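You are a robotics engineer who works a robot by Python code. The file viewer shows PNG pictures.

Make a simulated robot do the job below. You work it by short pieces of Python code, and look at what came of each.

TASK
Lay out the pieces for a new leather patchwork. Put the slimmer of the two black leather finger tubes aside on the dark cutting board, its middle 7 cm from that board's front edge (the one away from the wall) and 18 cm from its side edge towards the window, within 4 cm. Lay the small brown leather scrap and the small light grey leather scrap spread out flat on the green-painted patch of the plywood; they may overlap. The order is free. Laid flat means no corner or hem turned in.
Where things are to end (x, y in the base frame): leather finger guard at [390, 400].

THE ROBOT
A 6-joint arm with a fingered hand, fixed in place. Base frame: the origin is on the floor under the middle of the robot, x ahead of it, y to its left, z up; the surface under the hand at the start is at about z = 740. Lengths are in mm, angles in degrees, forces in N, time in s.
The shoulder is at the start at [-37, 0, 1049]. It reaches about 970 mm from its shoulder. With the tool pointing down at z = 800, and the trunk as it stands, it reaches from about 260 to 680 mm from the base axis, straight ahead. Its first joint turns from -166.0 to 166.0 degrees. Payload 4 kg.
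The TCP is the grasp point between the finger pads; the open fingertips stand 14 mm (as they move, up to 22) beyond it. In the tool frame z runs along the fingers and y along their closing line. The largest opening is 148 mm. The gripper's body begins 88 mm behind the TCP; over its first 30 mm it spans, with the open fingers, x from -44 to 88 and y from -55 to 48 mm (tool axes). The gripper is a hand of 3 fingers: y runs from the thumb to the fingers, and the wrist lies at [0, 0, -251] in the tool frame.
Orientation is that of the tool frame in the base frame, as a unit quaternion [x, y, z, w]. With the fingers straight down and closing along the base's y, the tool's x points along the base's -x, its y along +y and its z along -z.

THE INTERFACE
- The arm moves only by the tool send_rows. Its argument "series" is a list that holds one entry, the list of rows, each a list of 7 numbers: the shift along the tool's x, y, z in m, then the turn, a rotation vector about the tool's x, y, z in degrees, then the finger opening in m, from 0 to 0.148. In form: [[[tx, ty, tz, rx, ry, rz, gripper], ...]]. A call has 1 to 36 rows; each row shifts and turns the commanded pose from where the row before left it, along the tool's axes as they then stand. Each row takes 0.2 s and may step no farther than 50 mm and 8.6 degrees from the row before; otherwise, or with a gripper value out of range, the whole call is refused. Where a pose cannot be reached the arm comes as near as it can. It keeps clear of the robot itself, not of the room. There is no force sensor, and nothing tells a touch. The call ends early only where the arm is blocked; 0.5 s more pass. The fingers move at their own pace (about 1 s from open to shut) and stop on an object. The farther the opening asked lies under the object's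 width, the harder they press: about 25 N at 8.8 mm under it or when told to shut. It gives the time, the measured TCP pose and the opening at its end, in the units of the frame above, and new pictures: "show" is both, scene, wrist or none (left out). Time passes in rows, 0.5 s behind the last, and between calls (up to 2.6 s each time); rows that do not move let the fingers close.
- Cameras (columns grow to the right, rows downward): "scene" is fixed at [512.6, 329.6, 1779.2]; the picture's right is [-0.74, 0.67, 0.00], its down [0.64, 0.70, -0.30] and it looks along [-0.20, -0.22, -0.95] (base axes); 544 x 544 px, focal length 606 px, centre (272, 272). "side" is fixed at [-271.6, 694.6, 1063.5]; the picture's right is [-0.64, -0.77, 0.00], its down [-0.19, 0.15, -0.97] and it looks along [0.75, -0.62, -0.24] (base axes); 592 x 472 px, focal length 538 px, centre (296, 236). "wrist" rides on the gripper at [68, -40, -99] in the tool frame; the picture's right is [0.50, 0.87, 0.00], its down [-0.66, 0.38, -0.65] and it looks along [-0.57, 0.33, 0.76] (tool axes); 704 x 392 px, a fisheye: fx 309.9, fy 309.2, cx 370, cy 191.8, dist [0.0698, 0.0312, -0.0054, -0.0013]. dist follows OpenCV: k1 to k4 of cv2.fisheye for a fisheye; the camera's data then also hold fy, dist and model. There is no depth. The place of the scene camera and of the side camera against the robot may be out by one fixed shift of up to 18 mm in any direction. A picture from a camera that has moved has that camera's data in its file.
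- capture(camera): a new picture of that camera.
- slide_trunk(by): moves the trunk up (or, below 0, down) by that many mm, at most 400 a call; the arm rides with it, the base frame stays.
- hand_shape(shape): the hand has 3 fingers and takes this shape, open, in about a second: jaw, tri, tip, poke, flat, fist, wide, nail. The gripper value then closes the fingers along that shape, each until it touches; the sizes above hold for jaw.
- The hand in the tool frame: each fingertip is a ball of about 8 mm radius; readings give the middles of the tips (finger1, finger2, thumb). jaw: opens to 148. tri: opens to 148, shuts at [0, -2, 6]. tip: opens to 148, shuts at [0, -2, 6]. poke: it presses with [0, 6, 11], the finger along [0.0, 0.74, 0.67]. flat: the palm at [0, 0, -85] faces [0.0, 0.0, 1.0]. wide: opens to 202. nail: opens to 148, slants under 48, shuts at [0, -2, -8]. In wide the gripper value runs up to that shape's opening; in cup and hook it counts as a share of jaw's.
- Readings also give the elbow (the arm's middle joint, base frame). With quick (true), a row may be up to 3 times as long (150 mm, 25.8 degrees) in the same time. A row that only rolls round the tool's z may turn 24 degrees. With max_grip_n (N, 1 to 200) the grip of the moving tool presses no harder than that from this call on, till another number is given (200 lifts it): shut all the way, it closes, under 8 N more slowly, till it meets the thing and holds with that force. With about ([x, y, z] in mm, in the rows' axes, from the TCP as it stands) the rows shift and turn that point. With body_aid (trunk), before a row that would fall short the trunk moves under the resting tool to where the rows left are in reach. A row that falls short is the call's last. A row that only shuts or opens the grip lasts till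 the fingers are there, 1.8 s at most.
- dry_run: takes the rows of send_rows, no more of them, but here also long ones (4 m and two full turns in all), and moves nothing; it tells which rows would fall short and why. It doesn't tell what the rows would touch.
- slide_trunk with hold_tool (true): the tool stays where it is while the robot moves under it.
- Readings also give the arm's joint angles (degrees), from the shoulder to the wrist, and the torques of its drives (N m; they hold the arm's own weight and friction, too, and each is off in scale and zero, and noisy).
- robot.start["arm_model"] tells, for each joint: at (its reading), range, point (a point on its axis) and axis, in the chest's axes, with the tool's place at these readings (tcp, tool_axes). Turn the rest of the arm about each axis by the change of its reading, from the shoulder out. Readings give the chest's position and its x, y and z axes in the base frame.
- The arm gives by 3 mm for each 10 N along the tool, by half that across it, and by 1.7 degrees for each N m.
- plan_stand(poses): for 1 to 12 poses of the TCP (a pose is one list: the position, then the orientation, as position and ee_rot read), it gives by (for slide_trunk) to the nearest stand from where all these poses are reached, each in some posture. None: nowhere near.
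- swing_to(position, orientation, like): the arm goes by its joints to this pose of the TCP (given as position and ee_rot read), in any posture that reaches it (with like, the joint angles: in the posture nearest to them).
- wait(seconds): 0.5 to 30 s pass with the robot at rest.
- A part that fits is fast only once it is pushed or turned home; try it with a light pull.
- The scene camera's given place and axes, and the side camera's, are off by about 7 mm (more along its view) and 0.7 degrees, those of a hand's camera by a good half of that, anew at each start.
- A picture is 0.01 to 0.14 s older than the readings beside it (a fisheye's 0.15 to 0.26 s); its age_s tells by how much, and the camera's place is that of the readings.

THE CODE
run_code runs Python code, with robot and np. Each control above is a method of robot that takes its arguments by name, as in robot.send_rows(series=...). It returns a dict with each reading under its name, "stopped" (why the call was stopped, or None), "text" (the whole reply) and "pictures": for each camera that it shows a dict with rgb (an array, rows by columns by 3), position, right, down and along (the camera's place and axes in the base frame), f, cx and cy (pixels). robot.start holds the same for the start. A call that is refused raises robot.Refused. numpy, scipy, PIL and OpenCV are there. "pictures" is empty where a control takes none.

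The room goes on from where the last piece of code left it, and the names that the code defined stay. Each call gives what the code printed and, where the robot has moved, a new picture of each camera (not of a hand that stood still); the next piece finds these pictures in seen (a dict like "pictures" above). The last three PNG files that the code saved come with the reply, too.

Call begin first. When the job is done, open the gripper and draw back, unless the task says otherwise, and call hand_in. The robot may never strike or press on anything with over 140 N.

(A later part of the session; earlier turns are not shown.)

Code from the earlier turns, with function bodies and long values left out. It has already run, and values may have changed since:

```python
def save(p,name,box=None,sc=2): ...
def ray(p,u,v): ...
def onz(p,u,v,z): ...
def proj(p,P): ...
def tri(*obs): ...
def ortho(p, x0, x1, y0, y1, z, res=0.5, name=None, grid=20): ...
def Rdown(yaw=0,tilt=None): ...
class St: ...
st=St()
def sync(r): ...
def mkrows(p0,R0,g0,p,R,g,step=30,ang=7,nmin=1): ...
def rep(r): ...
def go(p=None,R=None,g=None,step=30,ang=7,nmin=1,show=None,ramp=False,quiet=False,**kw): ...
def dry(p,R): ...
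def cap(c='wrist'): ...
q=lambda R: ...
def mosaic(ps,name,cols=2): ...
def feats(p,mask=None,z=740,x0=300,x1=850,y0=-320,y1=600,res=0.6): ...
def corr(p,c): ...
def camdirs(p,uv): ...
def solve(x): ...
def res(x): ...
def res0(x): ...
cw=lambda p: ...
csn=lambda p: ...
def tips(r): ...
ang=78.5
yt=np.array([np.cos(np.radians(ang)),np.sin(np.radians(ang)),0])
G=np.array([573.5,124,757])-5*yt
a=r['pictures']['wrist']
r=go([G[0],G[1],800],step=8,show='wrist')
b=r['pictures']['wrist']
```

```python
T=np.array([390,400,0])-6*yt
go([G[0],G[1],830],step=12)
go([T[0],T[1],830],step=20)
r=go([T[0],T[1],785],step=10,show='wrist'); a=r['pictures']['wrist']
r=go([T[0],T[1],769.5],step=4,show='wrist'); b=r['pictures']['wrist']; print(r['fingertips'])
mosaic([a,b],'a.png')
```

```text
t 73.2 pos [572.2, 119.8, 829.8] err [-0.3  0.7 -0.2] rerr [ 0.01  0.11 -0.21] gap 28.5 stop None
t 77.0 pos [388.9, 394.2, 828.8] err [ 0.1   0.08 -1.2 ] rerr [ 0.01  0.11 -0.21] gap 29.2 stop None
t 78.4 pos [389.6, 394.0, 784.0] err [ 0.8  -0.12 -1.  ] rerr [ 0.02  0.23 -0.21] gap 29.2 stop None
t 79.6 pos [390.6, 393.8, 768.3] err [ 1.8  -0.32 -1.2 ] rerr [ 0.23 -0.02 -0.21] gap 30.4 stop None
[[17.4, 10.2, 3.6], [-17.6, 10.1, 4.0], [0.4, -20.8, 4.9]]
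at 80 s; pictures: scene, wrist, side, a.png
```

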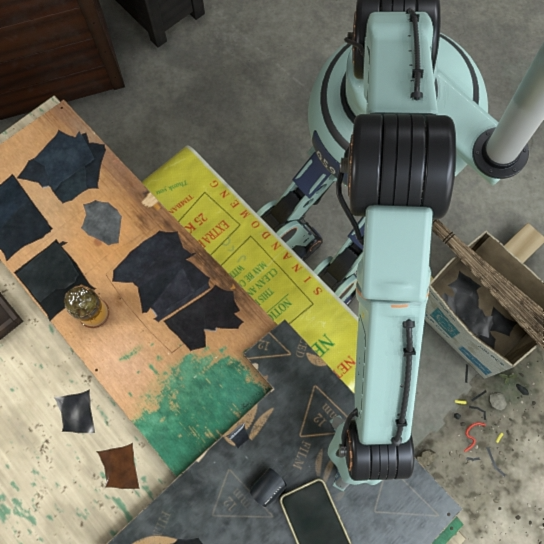

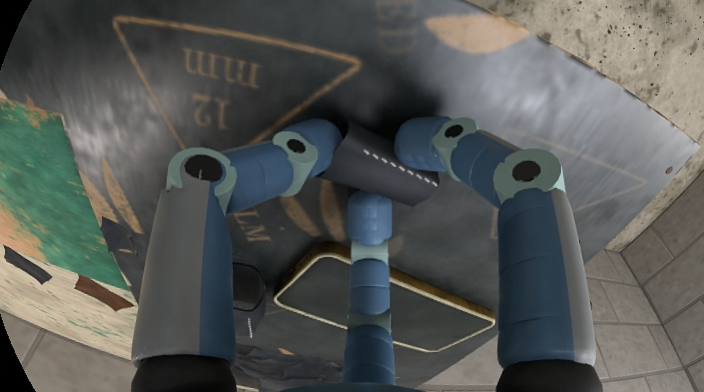

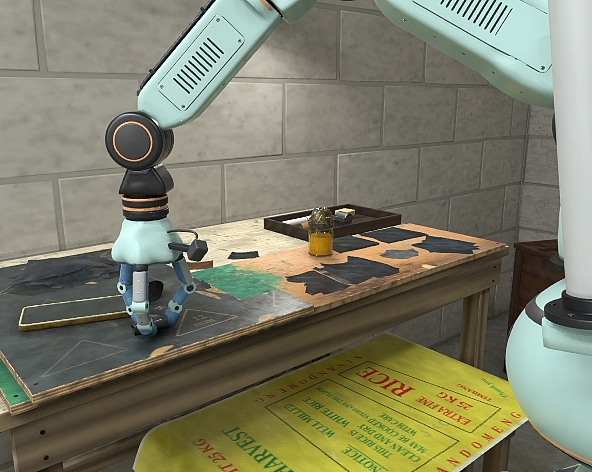

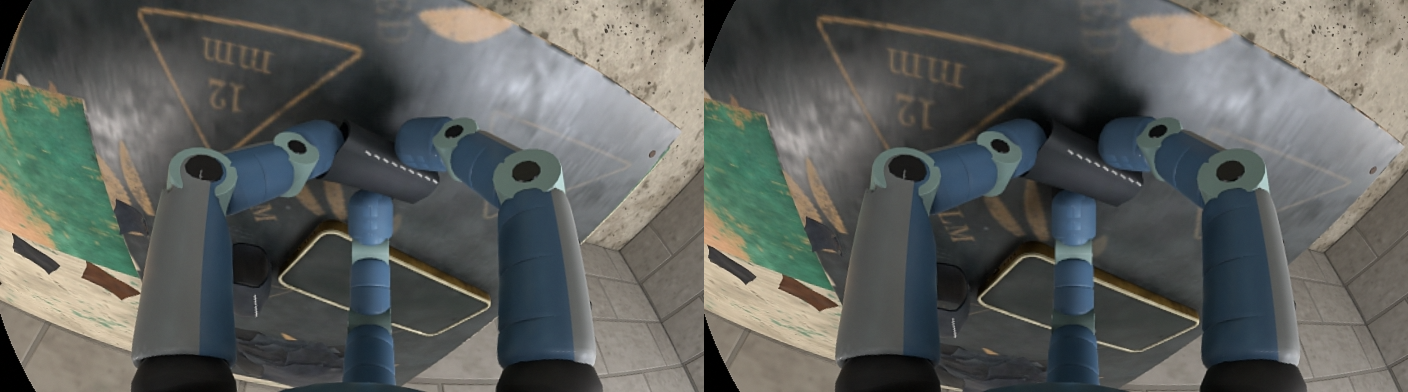

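```python
go(g=0.036,quiet=True)
r=go(g=0.062,nmin=5,ramp=True,show='wrist'); a=r['pictures']['wrist']
r=go([T[0],T[1],840],step=10,show='wrist'); b=r['pictures']['wrist']
mosaic([ortho(cw(v),320,470,320,480,763,0.25,None,20) for v in (a,b)],'a.png',2)
```

```text
t 82.5 pos [390.0, 393.7, 768.0] err [ 1.2  -0.42 -1.5 ] rerr [ 0.01  0.11 -0.21] gap 61.9 stop None
t 84.6 pos [390.1, 394.8, 839.6] err [ 1.3   0.68 -0.4 ] rerr [ 0.13  0.1  -0.09] gap 61.7 stop None
at 85 s; pictures: scene, wrist, side, a.png
```

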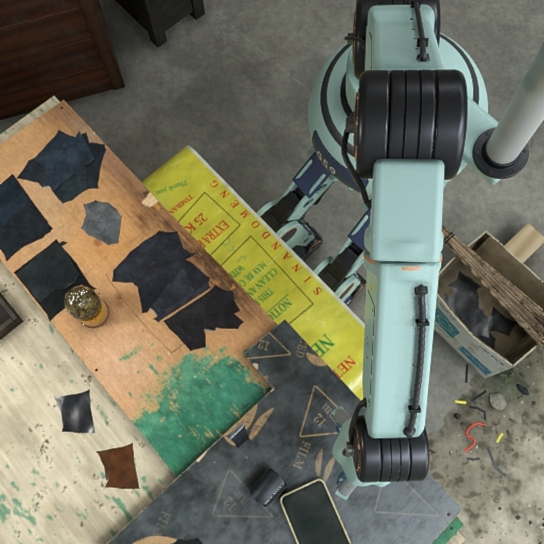

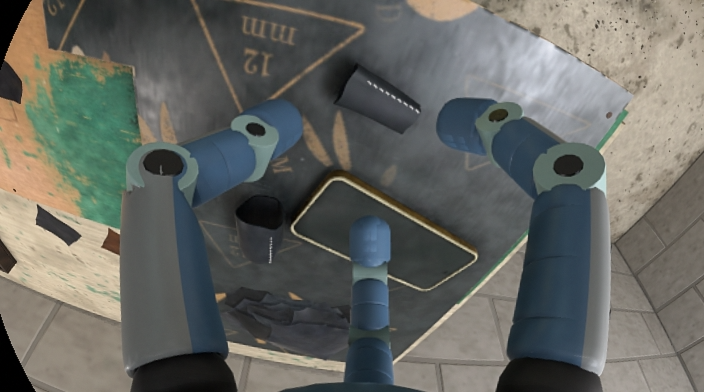

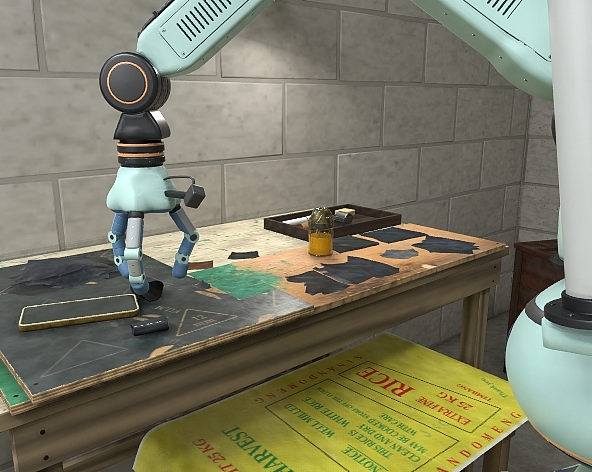

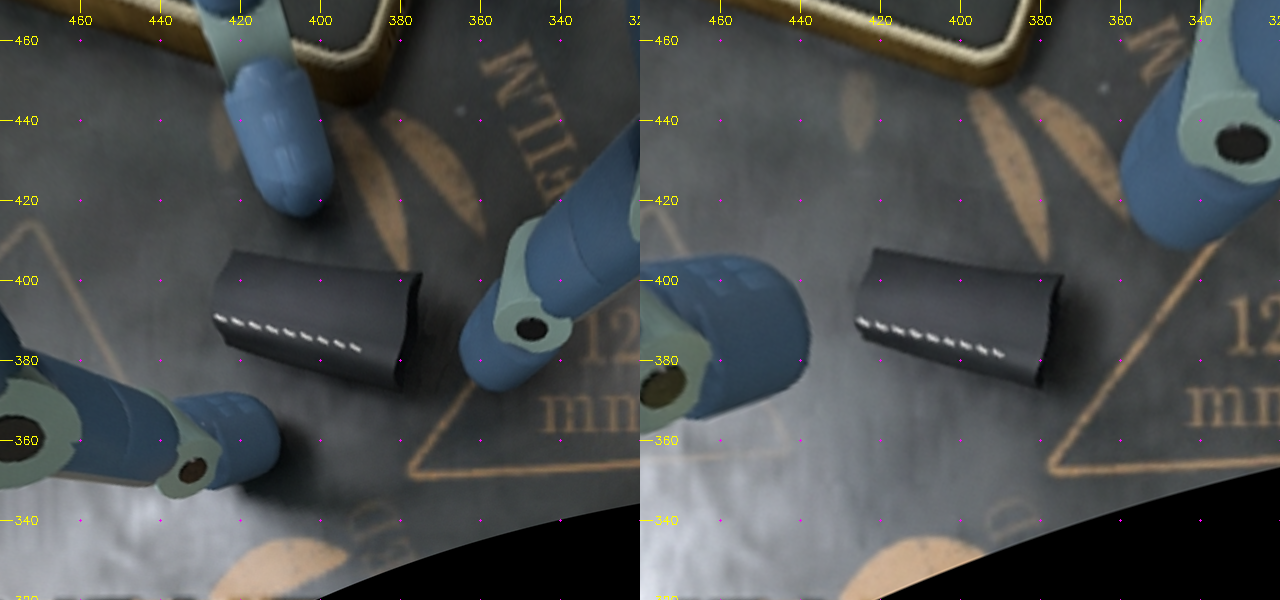

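```python
go([400,380,890],step=30)
go([430,-205,890],Rdown(0),step=40,g=0.10)
r=go([420,-215,830],show='wrist'); a=cw(r['pictures']['wrist'])
r=go([440,-205,830],Rdown(-60),show='wrist'); b=cw(r['pictures']['wrist'])
mosaic([ortho(v,370,520,-290,-130,741,0.25,None,20) for v in (a,b)],'a.png',2)
```

```text
t 85.5 pos [401.9, 380.5, 891.0] err [1.9 0.5 1. ] rerr [ 0.13  0.1  -0.21] gap 61.7 stop None
t 88.9 pos [429.9, -202.6, 891.7] err [-0.1  2.4  1.7] rerr [0.   0.11 0.11] gap 99.0 stop None
t 89.9 pos [420.1, -214.8, 830.9] err [0.1 0.2 0.9] rerr [-0.11  0.23  0.  ] gap 99.0 stop None
t 92.0 pos [440.0, -205.4, 830.8] err [ 0.  -0.4  0.8] rerr [-0.2   0.11 -0.1 ] gap 99.0 stop None
at 92 s; pictures: scene, wrist, side, a.png
```

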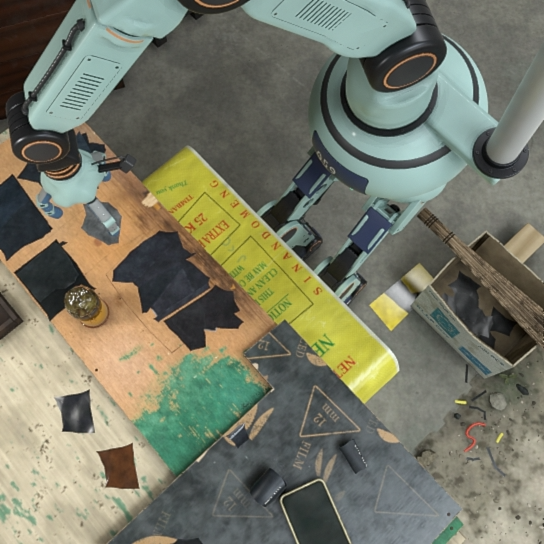

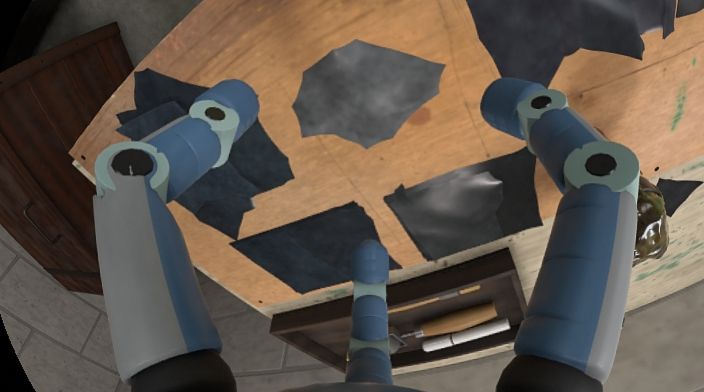

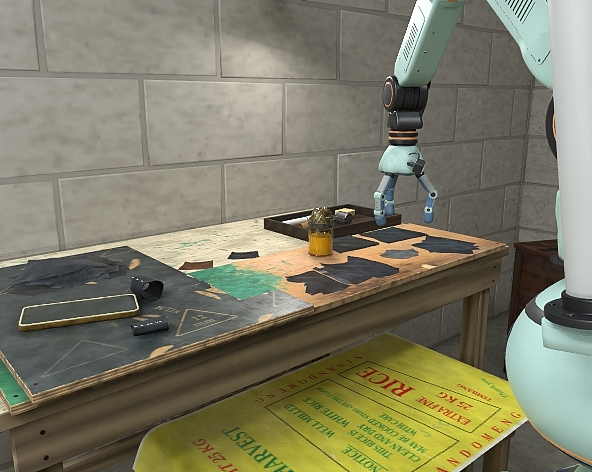

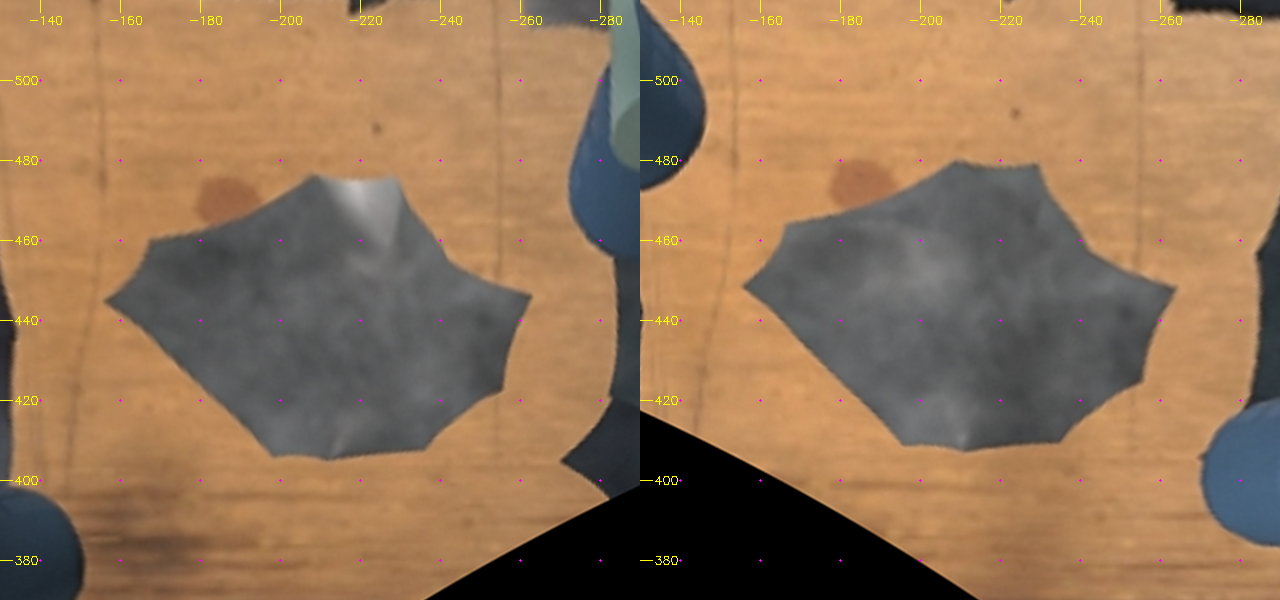

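```python
r=robot.hand_shape(shape='tip'); st.g=0.148
go(g=0.036,max_grip_n=20)
go([442,-212,800],Rdown(-30),step=15)
r=go([442,-212,765],step=10,show='wrist'); a=r['pictures']['wrist']; print(r['joint torques'],r['fingertips'])
for z in (759,757,755,753):
    r=go([442,-212,z],show='wrist'); print(r['joint torques'],r['fingertips'])
mosaic([a,r['pictures']['wrist']],'a.png')
```

```text
t 95.7 pos [440.0, -205.4, 830.8] err [ 0.  -0.4  0.8] rerr [-0.04  0.16 -0.  ] gap 35.0 stop None
t 97.2 pos [443.1, -211.6, 801.1] err [1.1 0.4 1.1] rerr [-0.08  0.14  0.2 ] gap 35.7 stop None
t 98.4 pos [443.5, -212.1, 764.8] err [ 1.5 -0.1 -0.2] rerr [-0.05  0.25  0.09] gap 35.7 stop None
[-0.46, -18.33, 0.1, -6.13, -0.03, -0.14, -0.34] [[22.6, 12.8, 5.6], [-22.6, 13.7, 6.2], [0.1, -26.3, 5.6]]
t 99.0 pos [442.5, -212.2, 759.2] err [ 0.5 -0.2  0.2] rerr [-0.08  0.14  0.09] gap 35.7 stop None
[-1.07, -18.39, 0.18, -6.44, -0.21, -0.07, -0.3] [[22.6, 12.8, 5.6], [-22.6, 13.7, 6.2], [0.1, -26.3, 5.6]]
t 99.5 pos [443.2, -209.3, 757.6] err [1.2 2.7 0.6] rerr [-0.08  0.14  0.09] gap 35.7 stop None
[-0.89, -18.58, 0.21, -6.48, -0.17, -0.11, -0.28] [[22.6, 12.8, 5.6], [-22.6, 13.7, 6.2], [0.1, -26.3, 5.6]]
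t 100.0 pos [443.3, -210.4, 755.5] err [1.3 1.6 0.5] rerr [-0.08  0.14  0.09] gap 35.6 stop None
[-1.0, -18.41, 0.05, -5.75, -0.2, -0.23, -0.28] [[22.6, 12.8, 5.6], [-22.6, 13.7, 6.2], [0.1, -26.3, 5.6]]
t 100.6 pos [443.3, -210.3, 755.3] err [1.3 1.7 2.3] rerr [-0.19  0.17  0.09] gap 36.1 stop None
[-0.99, -15.4, 0.06, -5.23, -0.14, -0.25, -0.3] [[22.6, 12.8, 5.6], [-22.6, 13.7, 6.2], [0.1, -26.3, 5.6]]
at 101 s; pictures: scene, wrist, side, a.png
```

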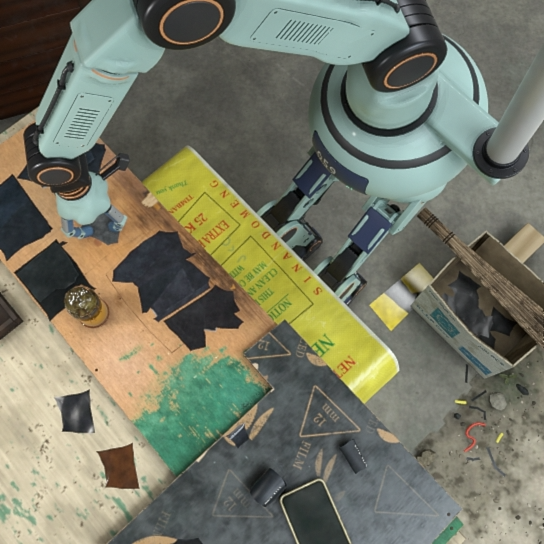

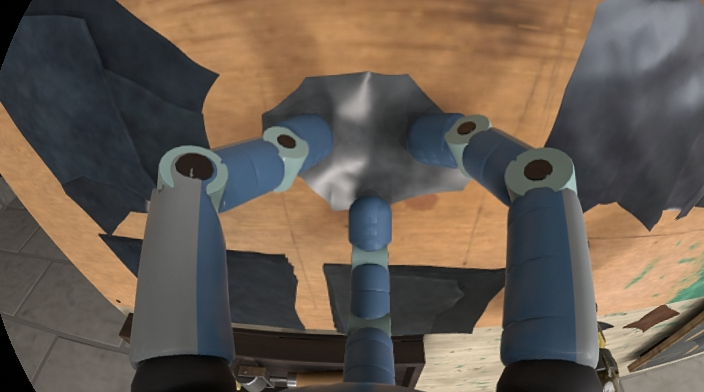

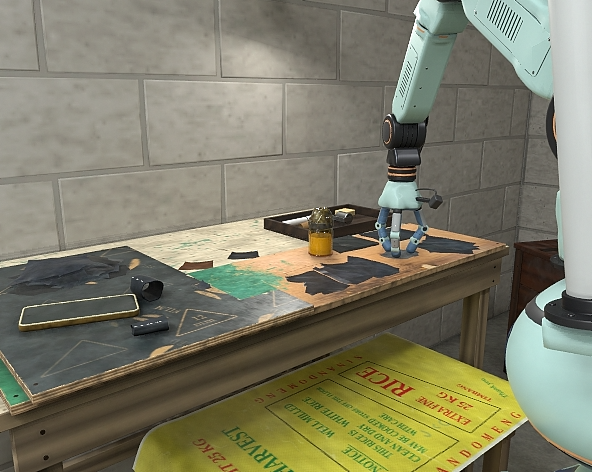

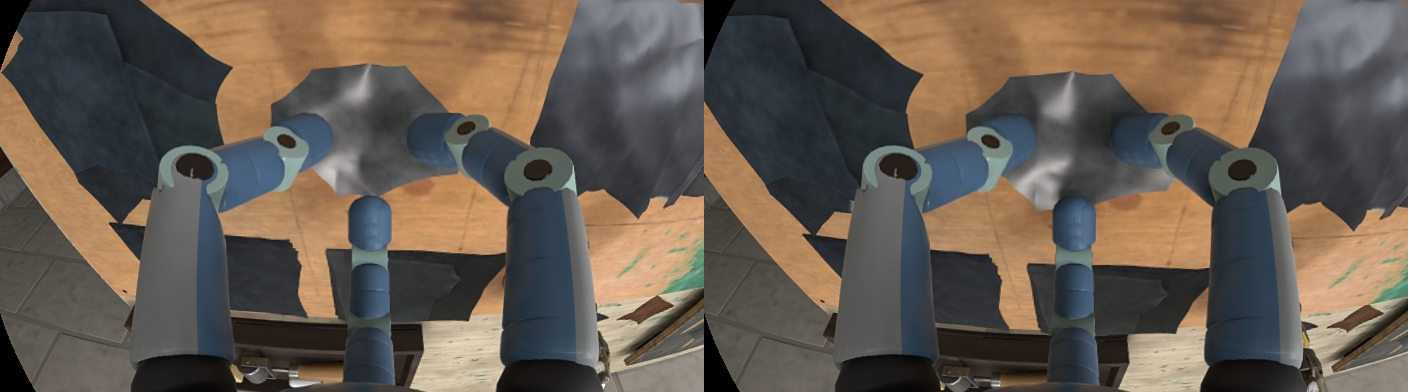

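```python
r=go(g=0.0,show='wrist',max_grip_n=15); a=r['pictures']['wrist']; print(r['joint torques'],r['fingertips'])
r=go(nmin=2,show='wrist'); b=r['pictures']['wrist']; print(r['joint torques'],r['fingertips'])
r=go([442,-212,772],step=4,show='wrist'); c=r['pictures']['wrist']; print(r['joint torques'],r['fingertips'])
mosaic([a,b,c],'a.png')
save(cap('side'),'b.png',(330,180,490,290),6)
```

```text
t 101.3 pos [443.9, -210.9, 756.9] err [1.9 1.1 3.9] rerr [ 0.16 -0.28 -0.13] gap 21.1 stop None
[0.07, -14.47, 0.01, -4.07, -0.37, -0.11, -0.34] [[19.6, 11.2, 6.6], [-18.7, 10.8, 7.2], [-0.2, -18.2, 6.1]]
t 102.2 pos [443.5, -212.2, 754.8] err [ 1.5 -0.2  1.8] rerr [-0.14 -0.08 -0.02] gap 13.8 stop None
[-1.28, -17.43, 0.04, -5.58, -0.1, -0.02, -0.29] [[11.1, 6.7, 2.9], [-9.6, 7.6, 3.5], [0.1, -6.4, 2.9]]
t 103.6 pos [441.2, -210.2, 771.2] err [-0.8  1.8 -0.8] rerr [-0.14 -0.08  0.09] gap 12.8 stop None
[-0.73, -18.7, 0.21, -6.37, -0.14, 0.02, -0.31] [[9.6, 6.5, 3.1], [-9.6, 7.6, 3.5], [0.0, -7.2, 4.0]]
at 104 s; pictures: scene, wrist, side, a.png, b.png
```

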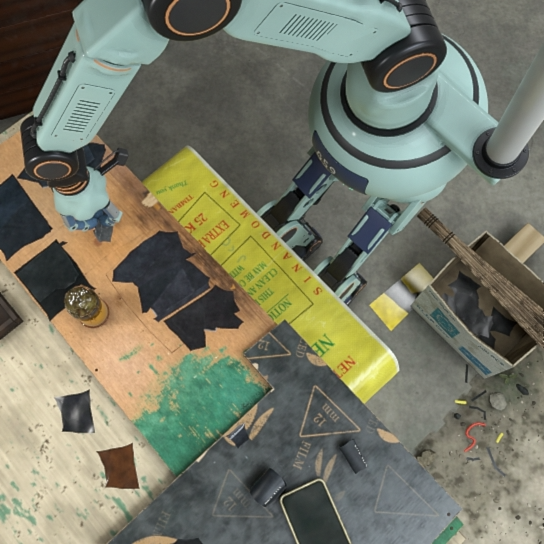

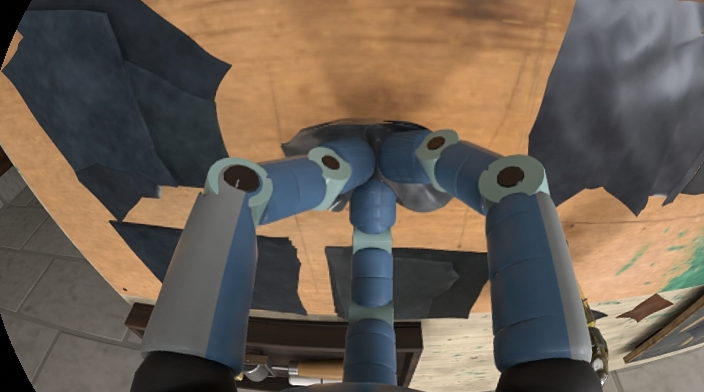

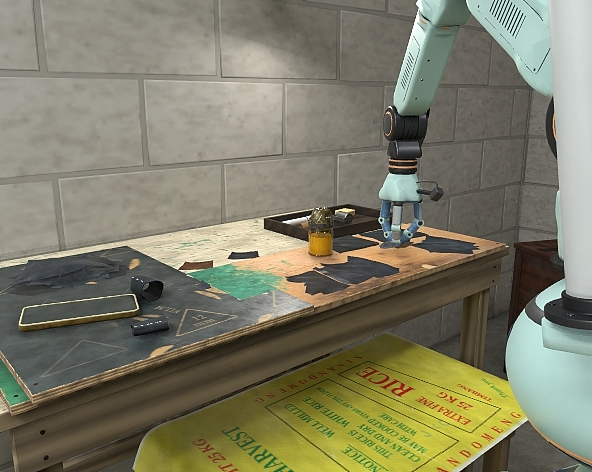

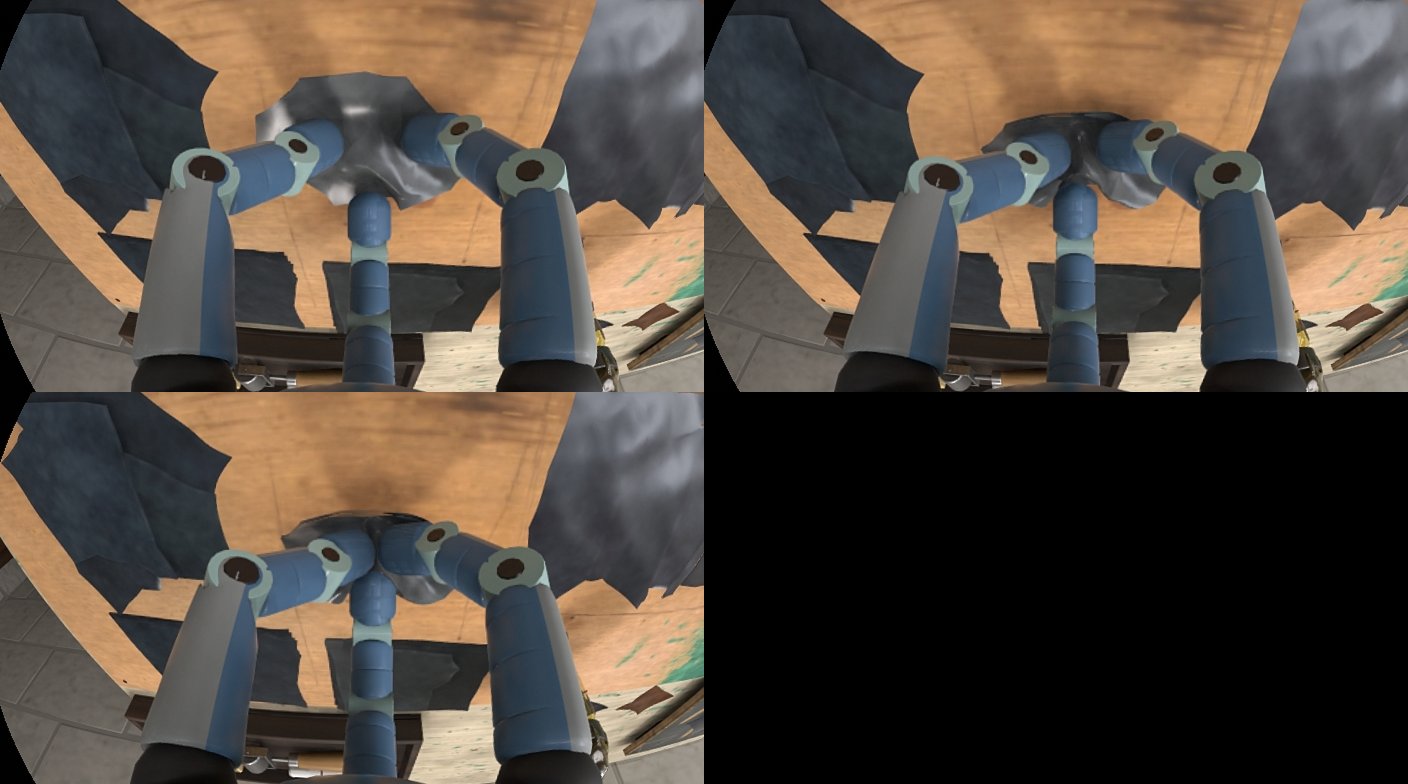

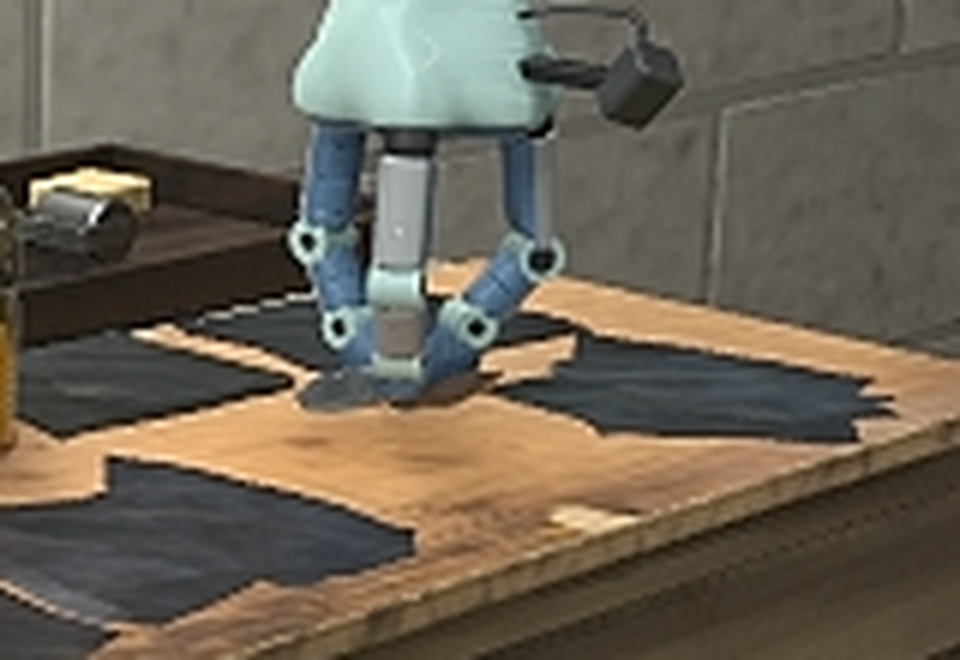

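```python
go([440,-212,815],step=10)
r=go([430,40,815],step=20,show='wrist'); a=r['pictures']['wrist']
r=go([487,170,800],Rdown(-120),step=15,ang=6,show='wrist'); b=r['pictures']['wrist']
mosaic([a,b],'a.png')
save(cap('side'),'b.png',(170,200,330,310),6)
```

```text
t 104.9 pos [439.7, -212.2, 814.6] err [-0.3 -0.2 -0.4] rerr [-0.14 -0.08  0.09] gap 12.8 stop None
t 107.9 pos [429.6, 39.2, 814.2] err [-0.4 -0.8 -0.8] rerr [-0.14 -0.08  0.09] gap 12.8 stop None
t 111.2 pos [486.4, 169.7, 799.5] err [-0.6 -0.3 -0.5] rerr [-0.31  0.08 -0.16] gap 12.8 stop None
at 111 s; pictures: scene, wrist, side, a.png, b.png
```

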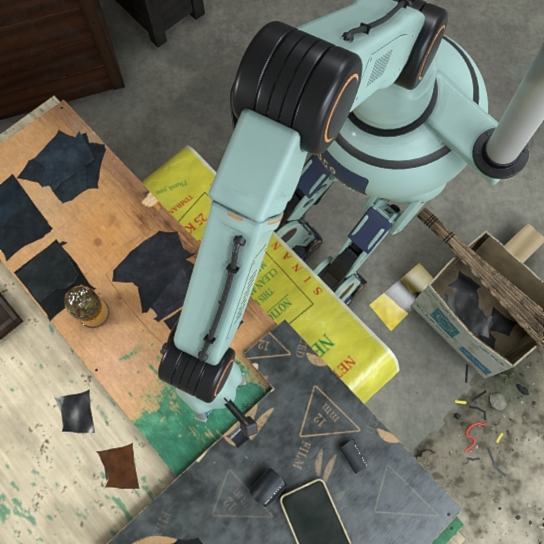

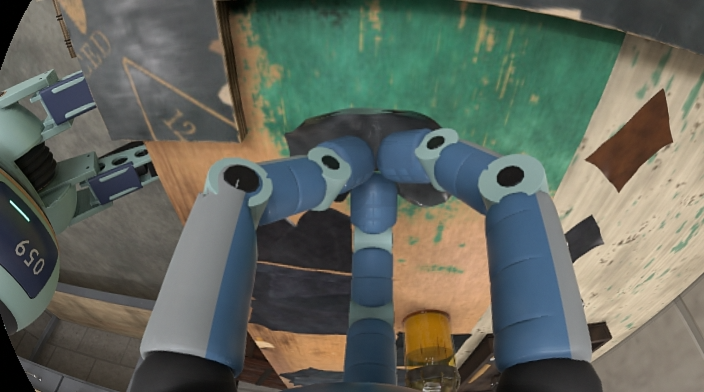

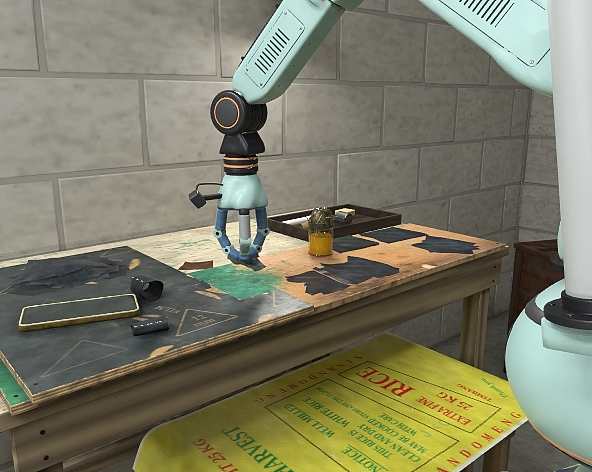

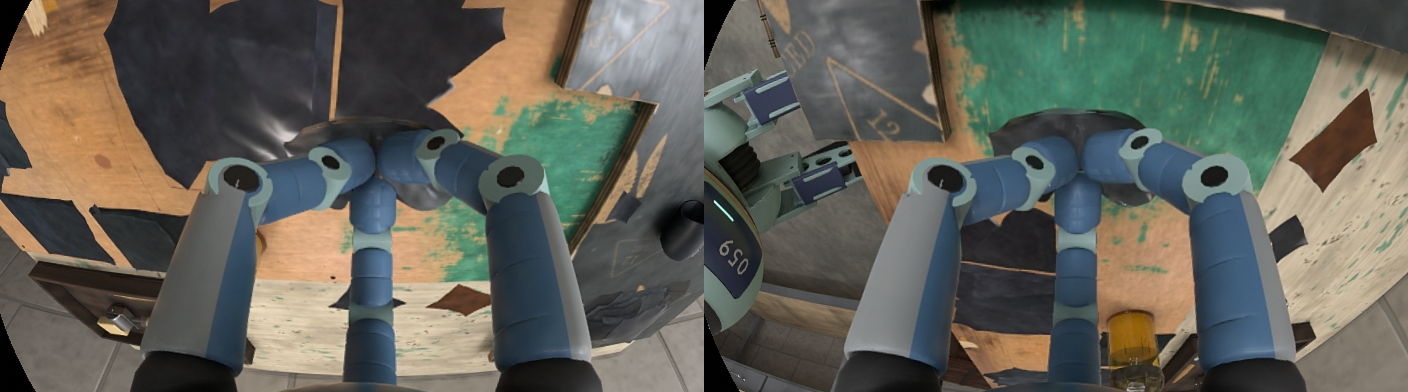

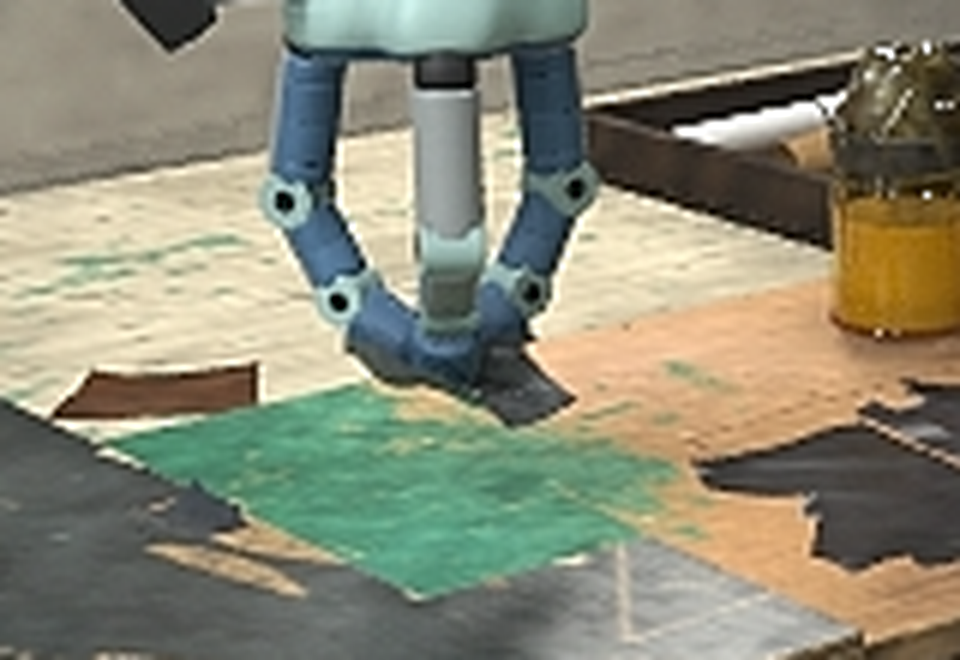

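```python
r=go([489,170,757],step=5,show='wrist'); a=r['pictures']['wrist']; print(r['joint torques'])
r=go(g=0.036,nmin=8,ramp=True,show='wrist'); b=r['pictures']['wrist']; print(r['joint torques'],r['fingertips'])
mosaic([a,b],'a.png')
save(cap('side'),'b.png',(170,200,330,310),6)
```

```text
t 113.3 pos [490.0, 169.7, 755.4] err [ 1.  -0.3 -1.6] rerr [-0.26 -0.02 -0.1 ] gap 12.8 stop None
[-2.89, -19.97, 0.15, -6.28, -0.08, -0.16, -0.35]
t 115.8 pos [489.8, 169.4, 755.0] err [ 0.8 -0.6 -2. ] rerr [-0.26 -0.02 -0.1 ] gap 41.8 stop None
[-3.72, -19.14, 0.11, -6.22, -0.17, -0.04, -0.29] [[25.2, 14.2, 5.3], [-26.3, 14.1, 6.5], [0.4, -27.5, 6.0]]
at 116 s; pictures: scene, wrist, side, a.png, b.png
```

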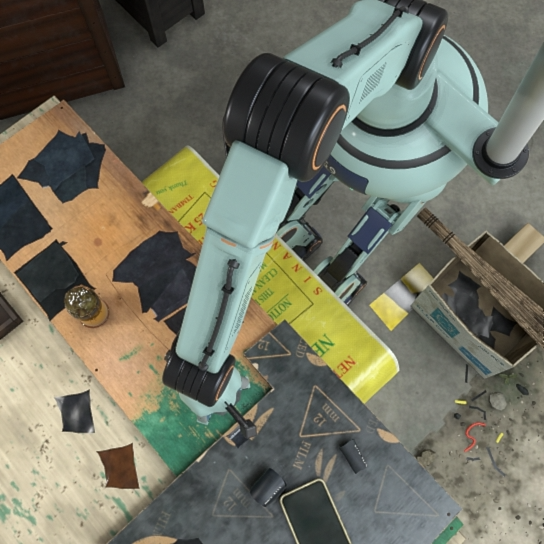

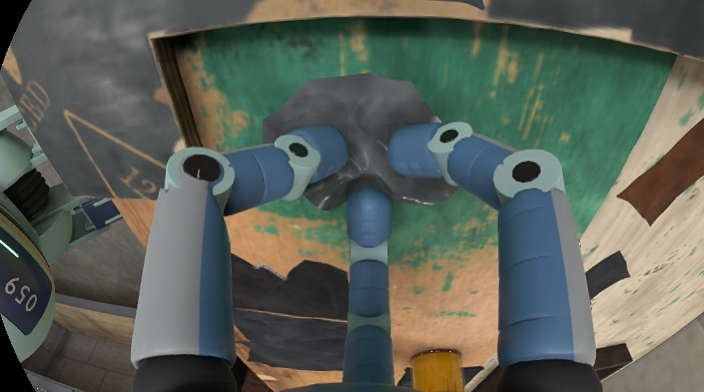

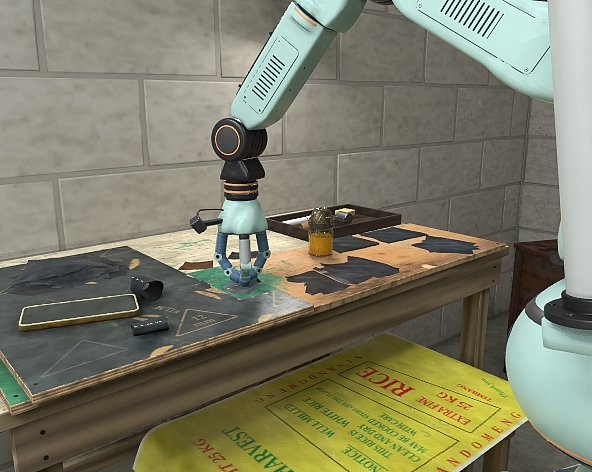

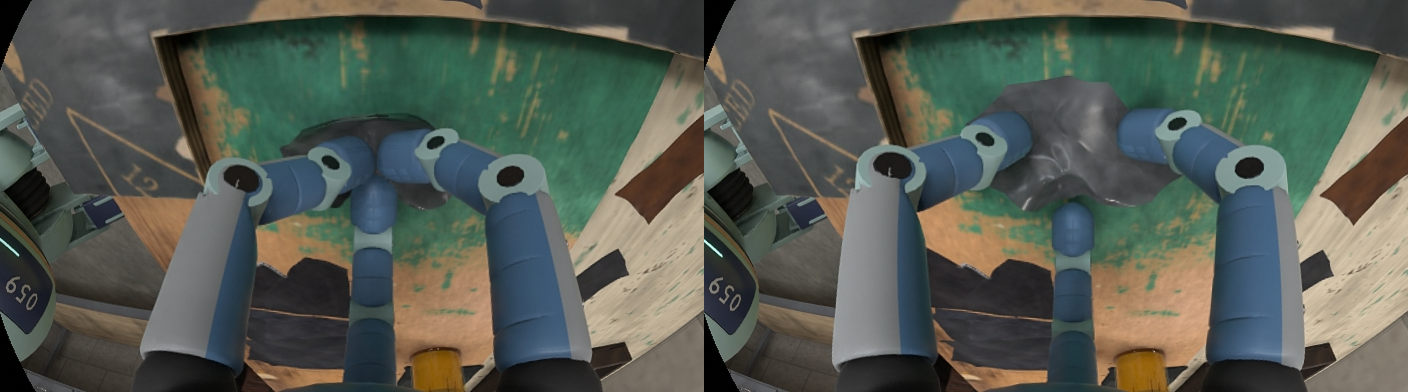

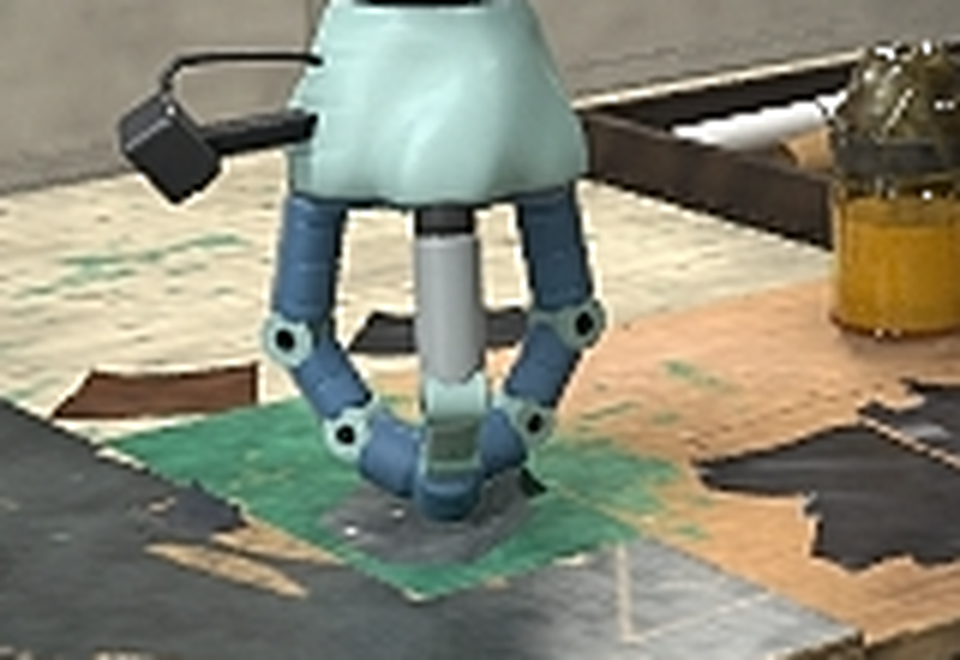

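```python
r=go([489,170,759],g=0.06,nmin=3,ramp=True)
r=go([489,170,800],g=0.10,step=10,show='wrist'); a=cw(r['pictures']['wrist'])
r=go([470,160,815],Rdown(-30),g=0.12,show='wrist'); b=cw(r['pictures']['wrist'])
mosaic([ortho(v,410,570,90,250,741,0.25,None,20) for v in (a,b)],'a.png',2)
save(cap('side'),'b.png',(170,200,330,310),6)
```

```text
t 117.8 pos [489.7, 169.7, 757.6] err [ 0.7 -0.3 -1.4] rerr [-0.26 -0.02 -0.1 ] gap 60.4 stop None
t 119.2 pos [487.9, 169.7, 798.5] err [-1.1 -0.3 -1.5] rerr [-0.26 -0.02 -0.1 ] gap 97.2 stop None
t 122.2 pos [470.6, 160.1, 815.1] err [0.6 0.1 0.1] rerr [ 0.11 -0.03  0.09] gap 116.9 stop None
at 122 s; pictures: scene, wrist, side, a.png, b.png
```

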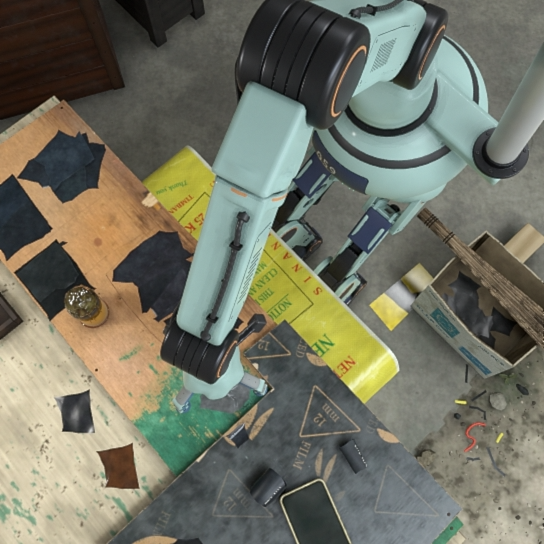

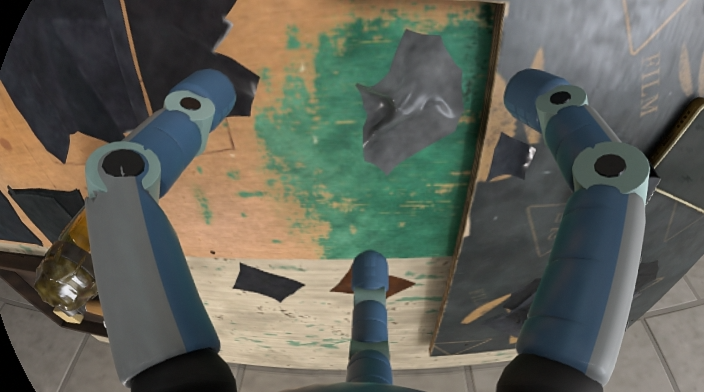

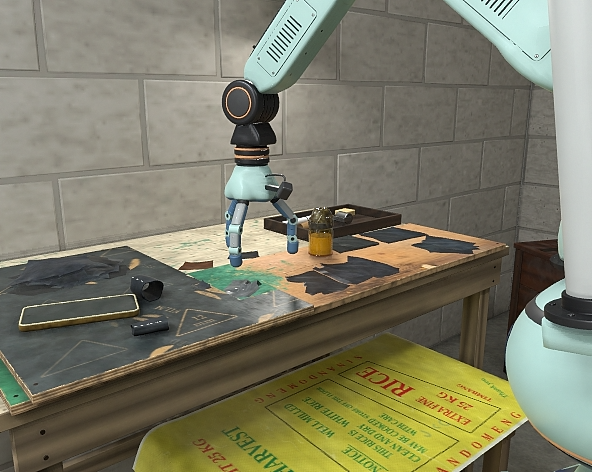

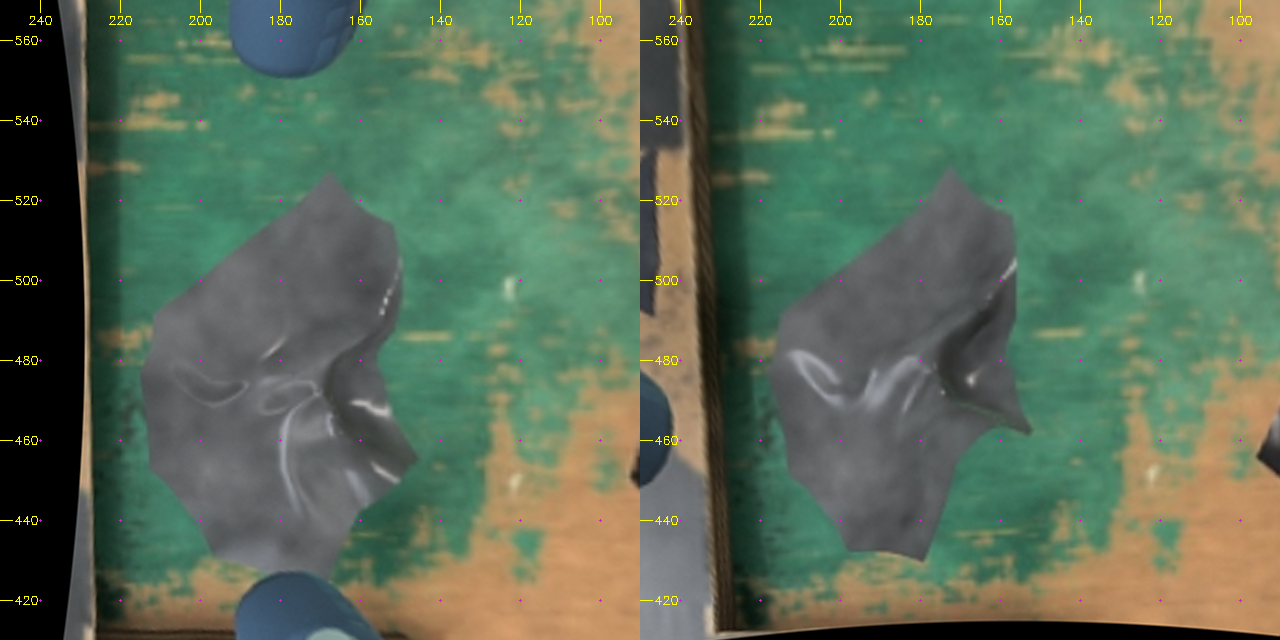

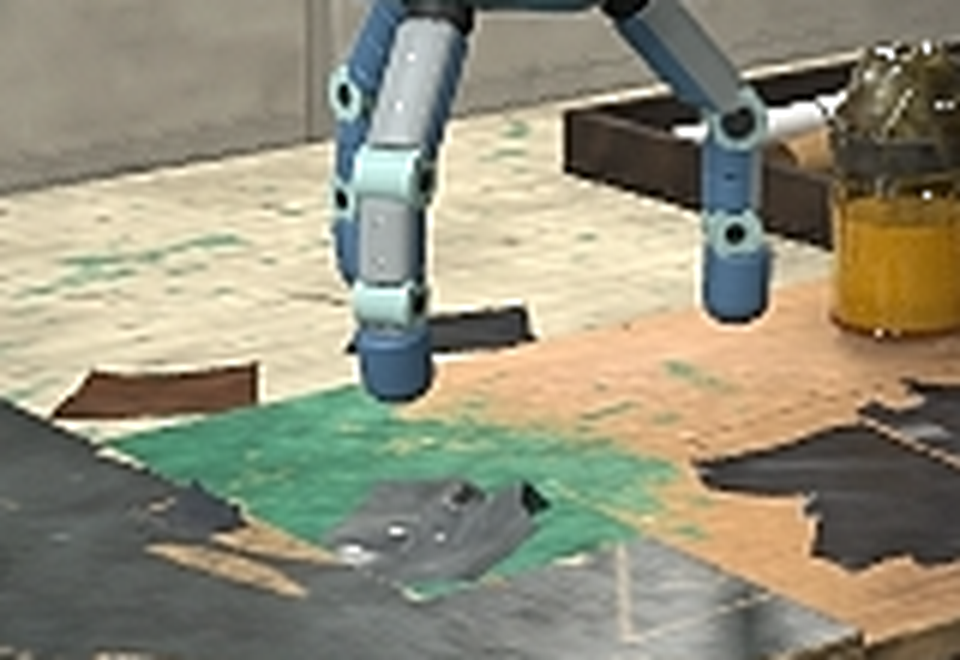

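```python
r=go([475,150,790],Rdown(30),g=0.12,show='wrist'); c=cw(r['pictures']['wrist'])
r=go([475,140,775],Rdown(60),g=0.12,show='wrist'); d=cw(r['pictures']['wrist'])
mosaic([ortho(v,410,570,90,250,741,0.25,None,20) for v in (c,d)],'a.png',2)
save(d,'b.png',(230,60,530,280),4)
```

```text
t 124.4 pos [474.6, 149.1, 789.6] err [-0.4 -0.9 -0.4] rerr [ 0.03 -0.11  0.13] gap 116.9 stop None
t 125.8 pos [475.6, 139.8, 775.3] err [ 0.6 -0.2  0.3] rerr [-0.06  0.1   0.26] gap 116.9 stop None
at 126 s; pictures: scene, wrist, side, a.png, b.png
```

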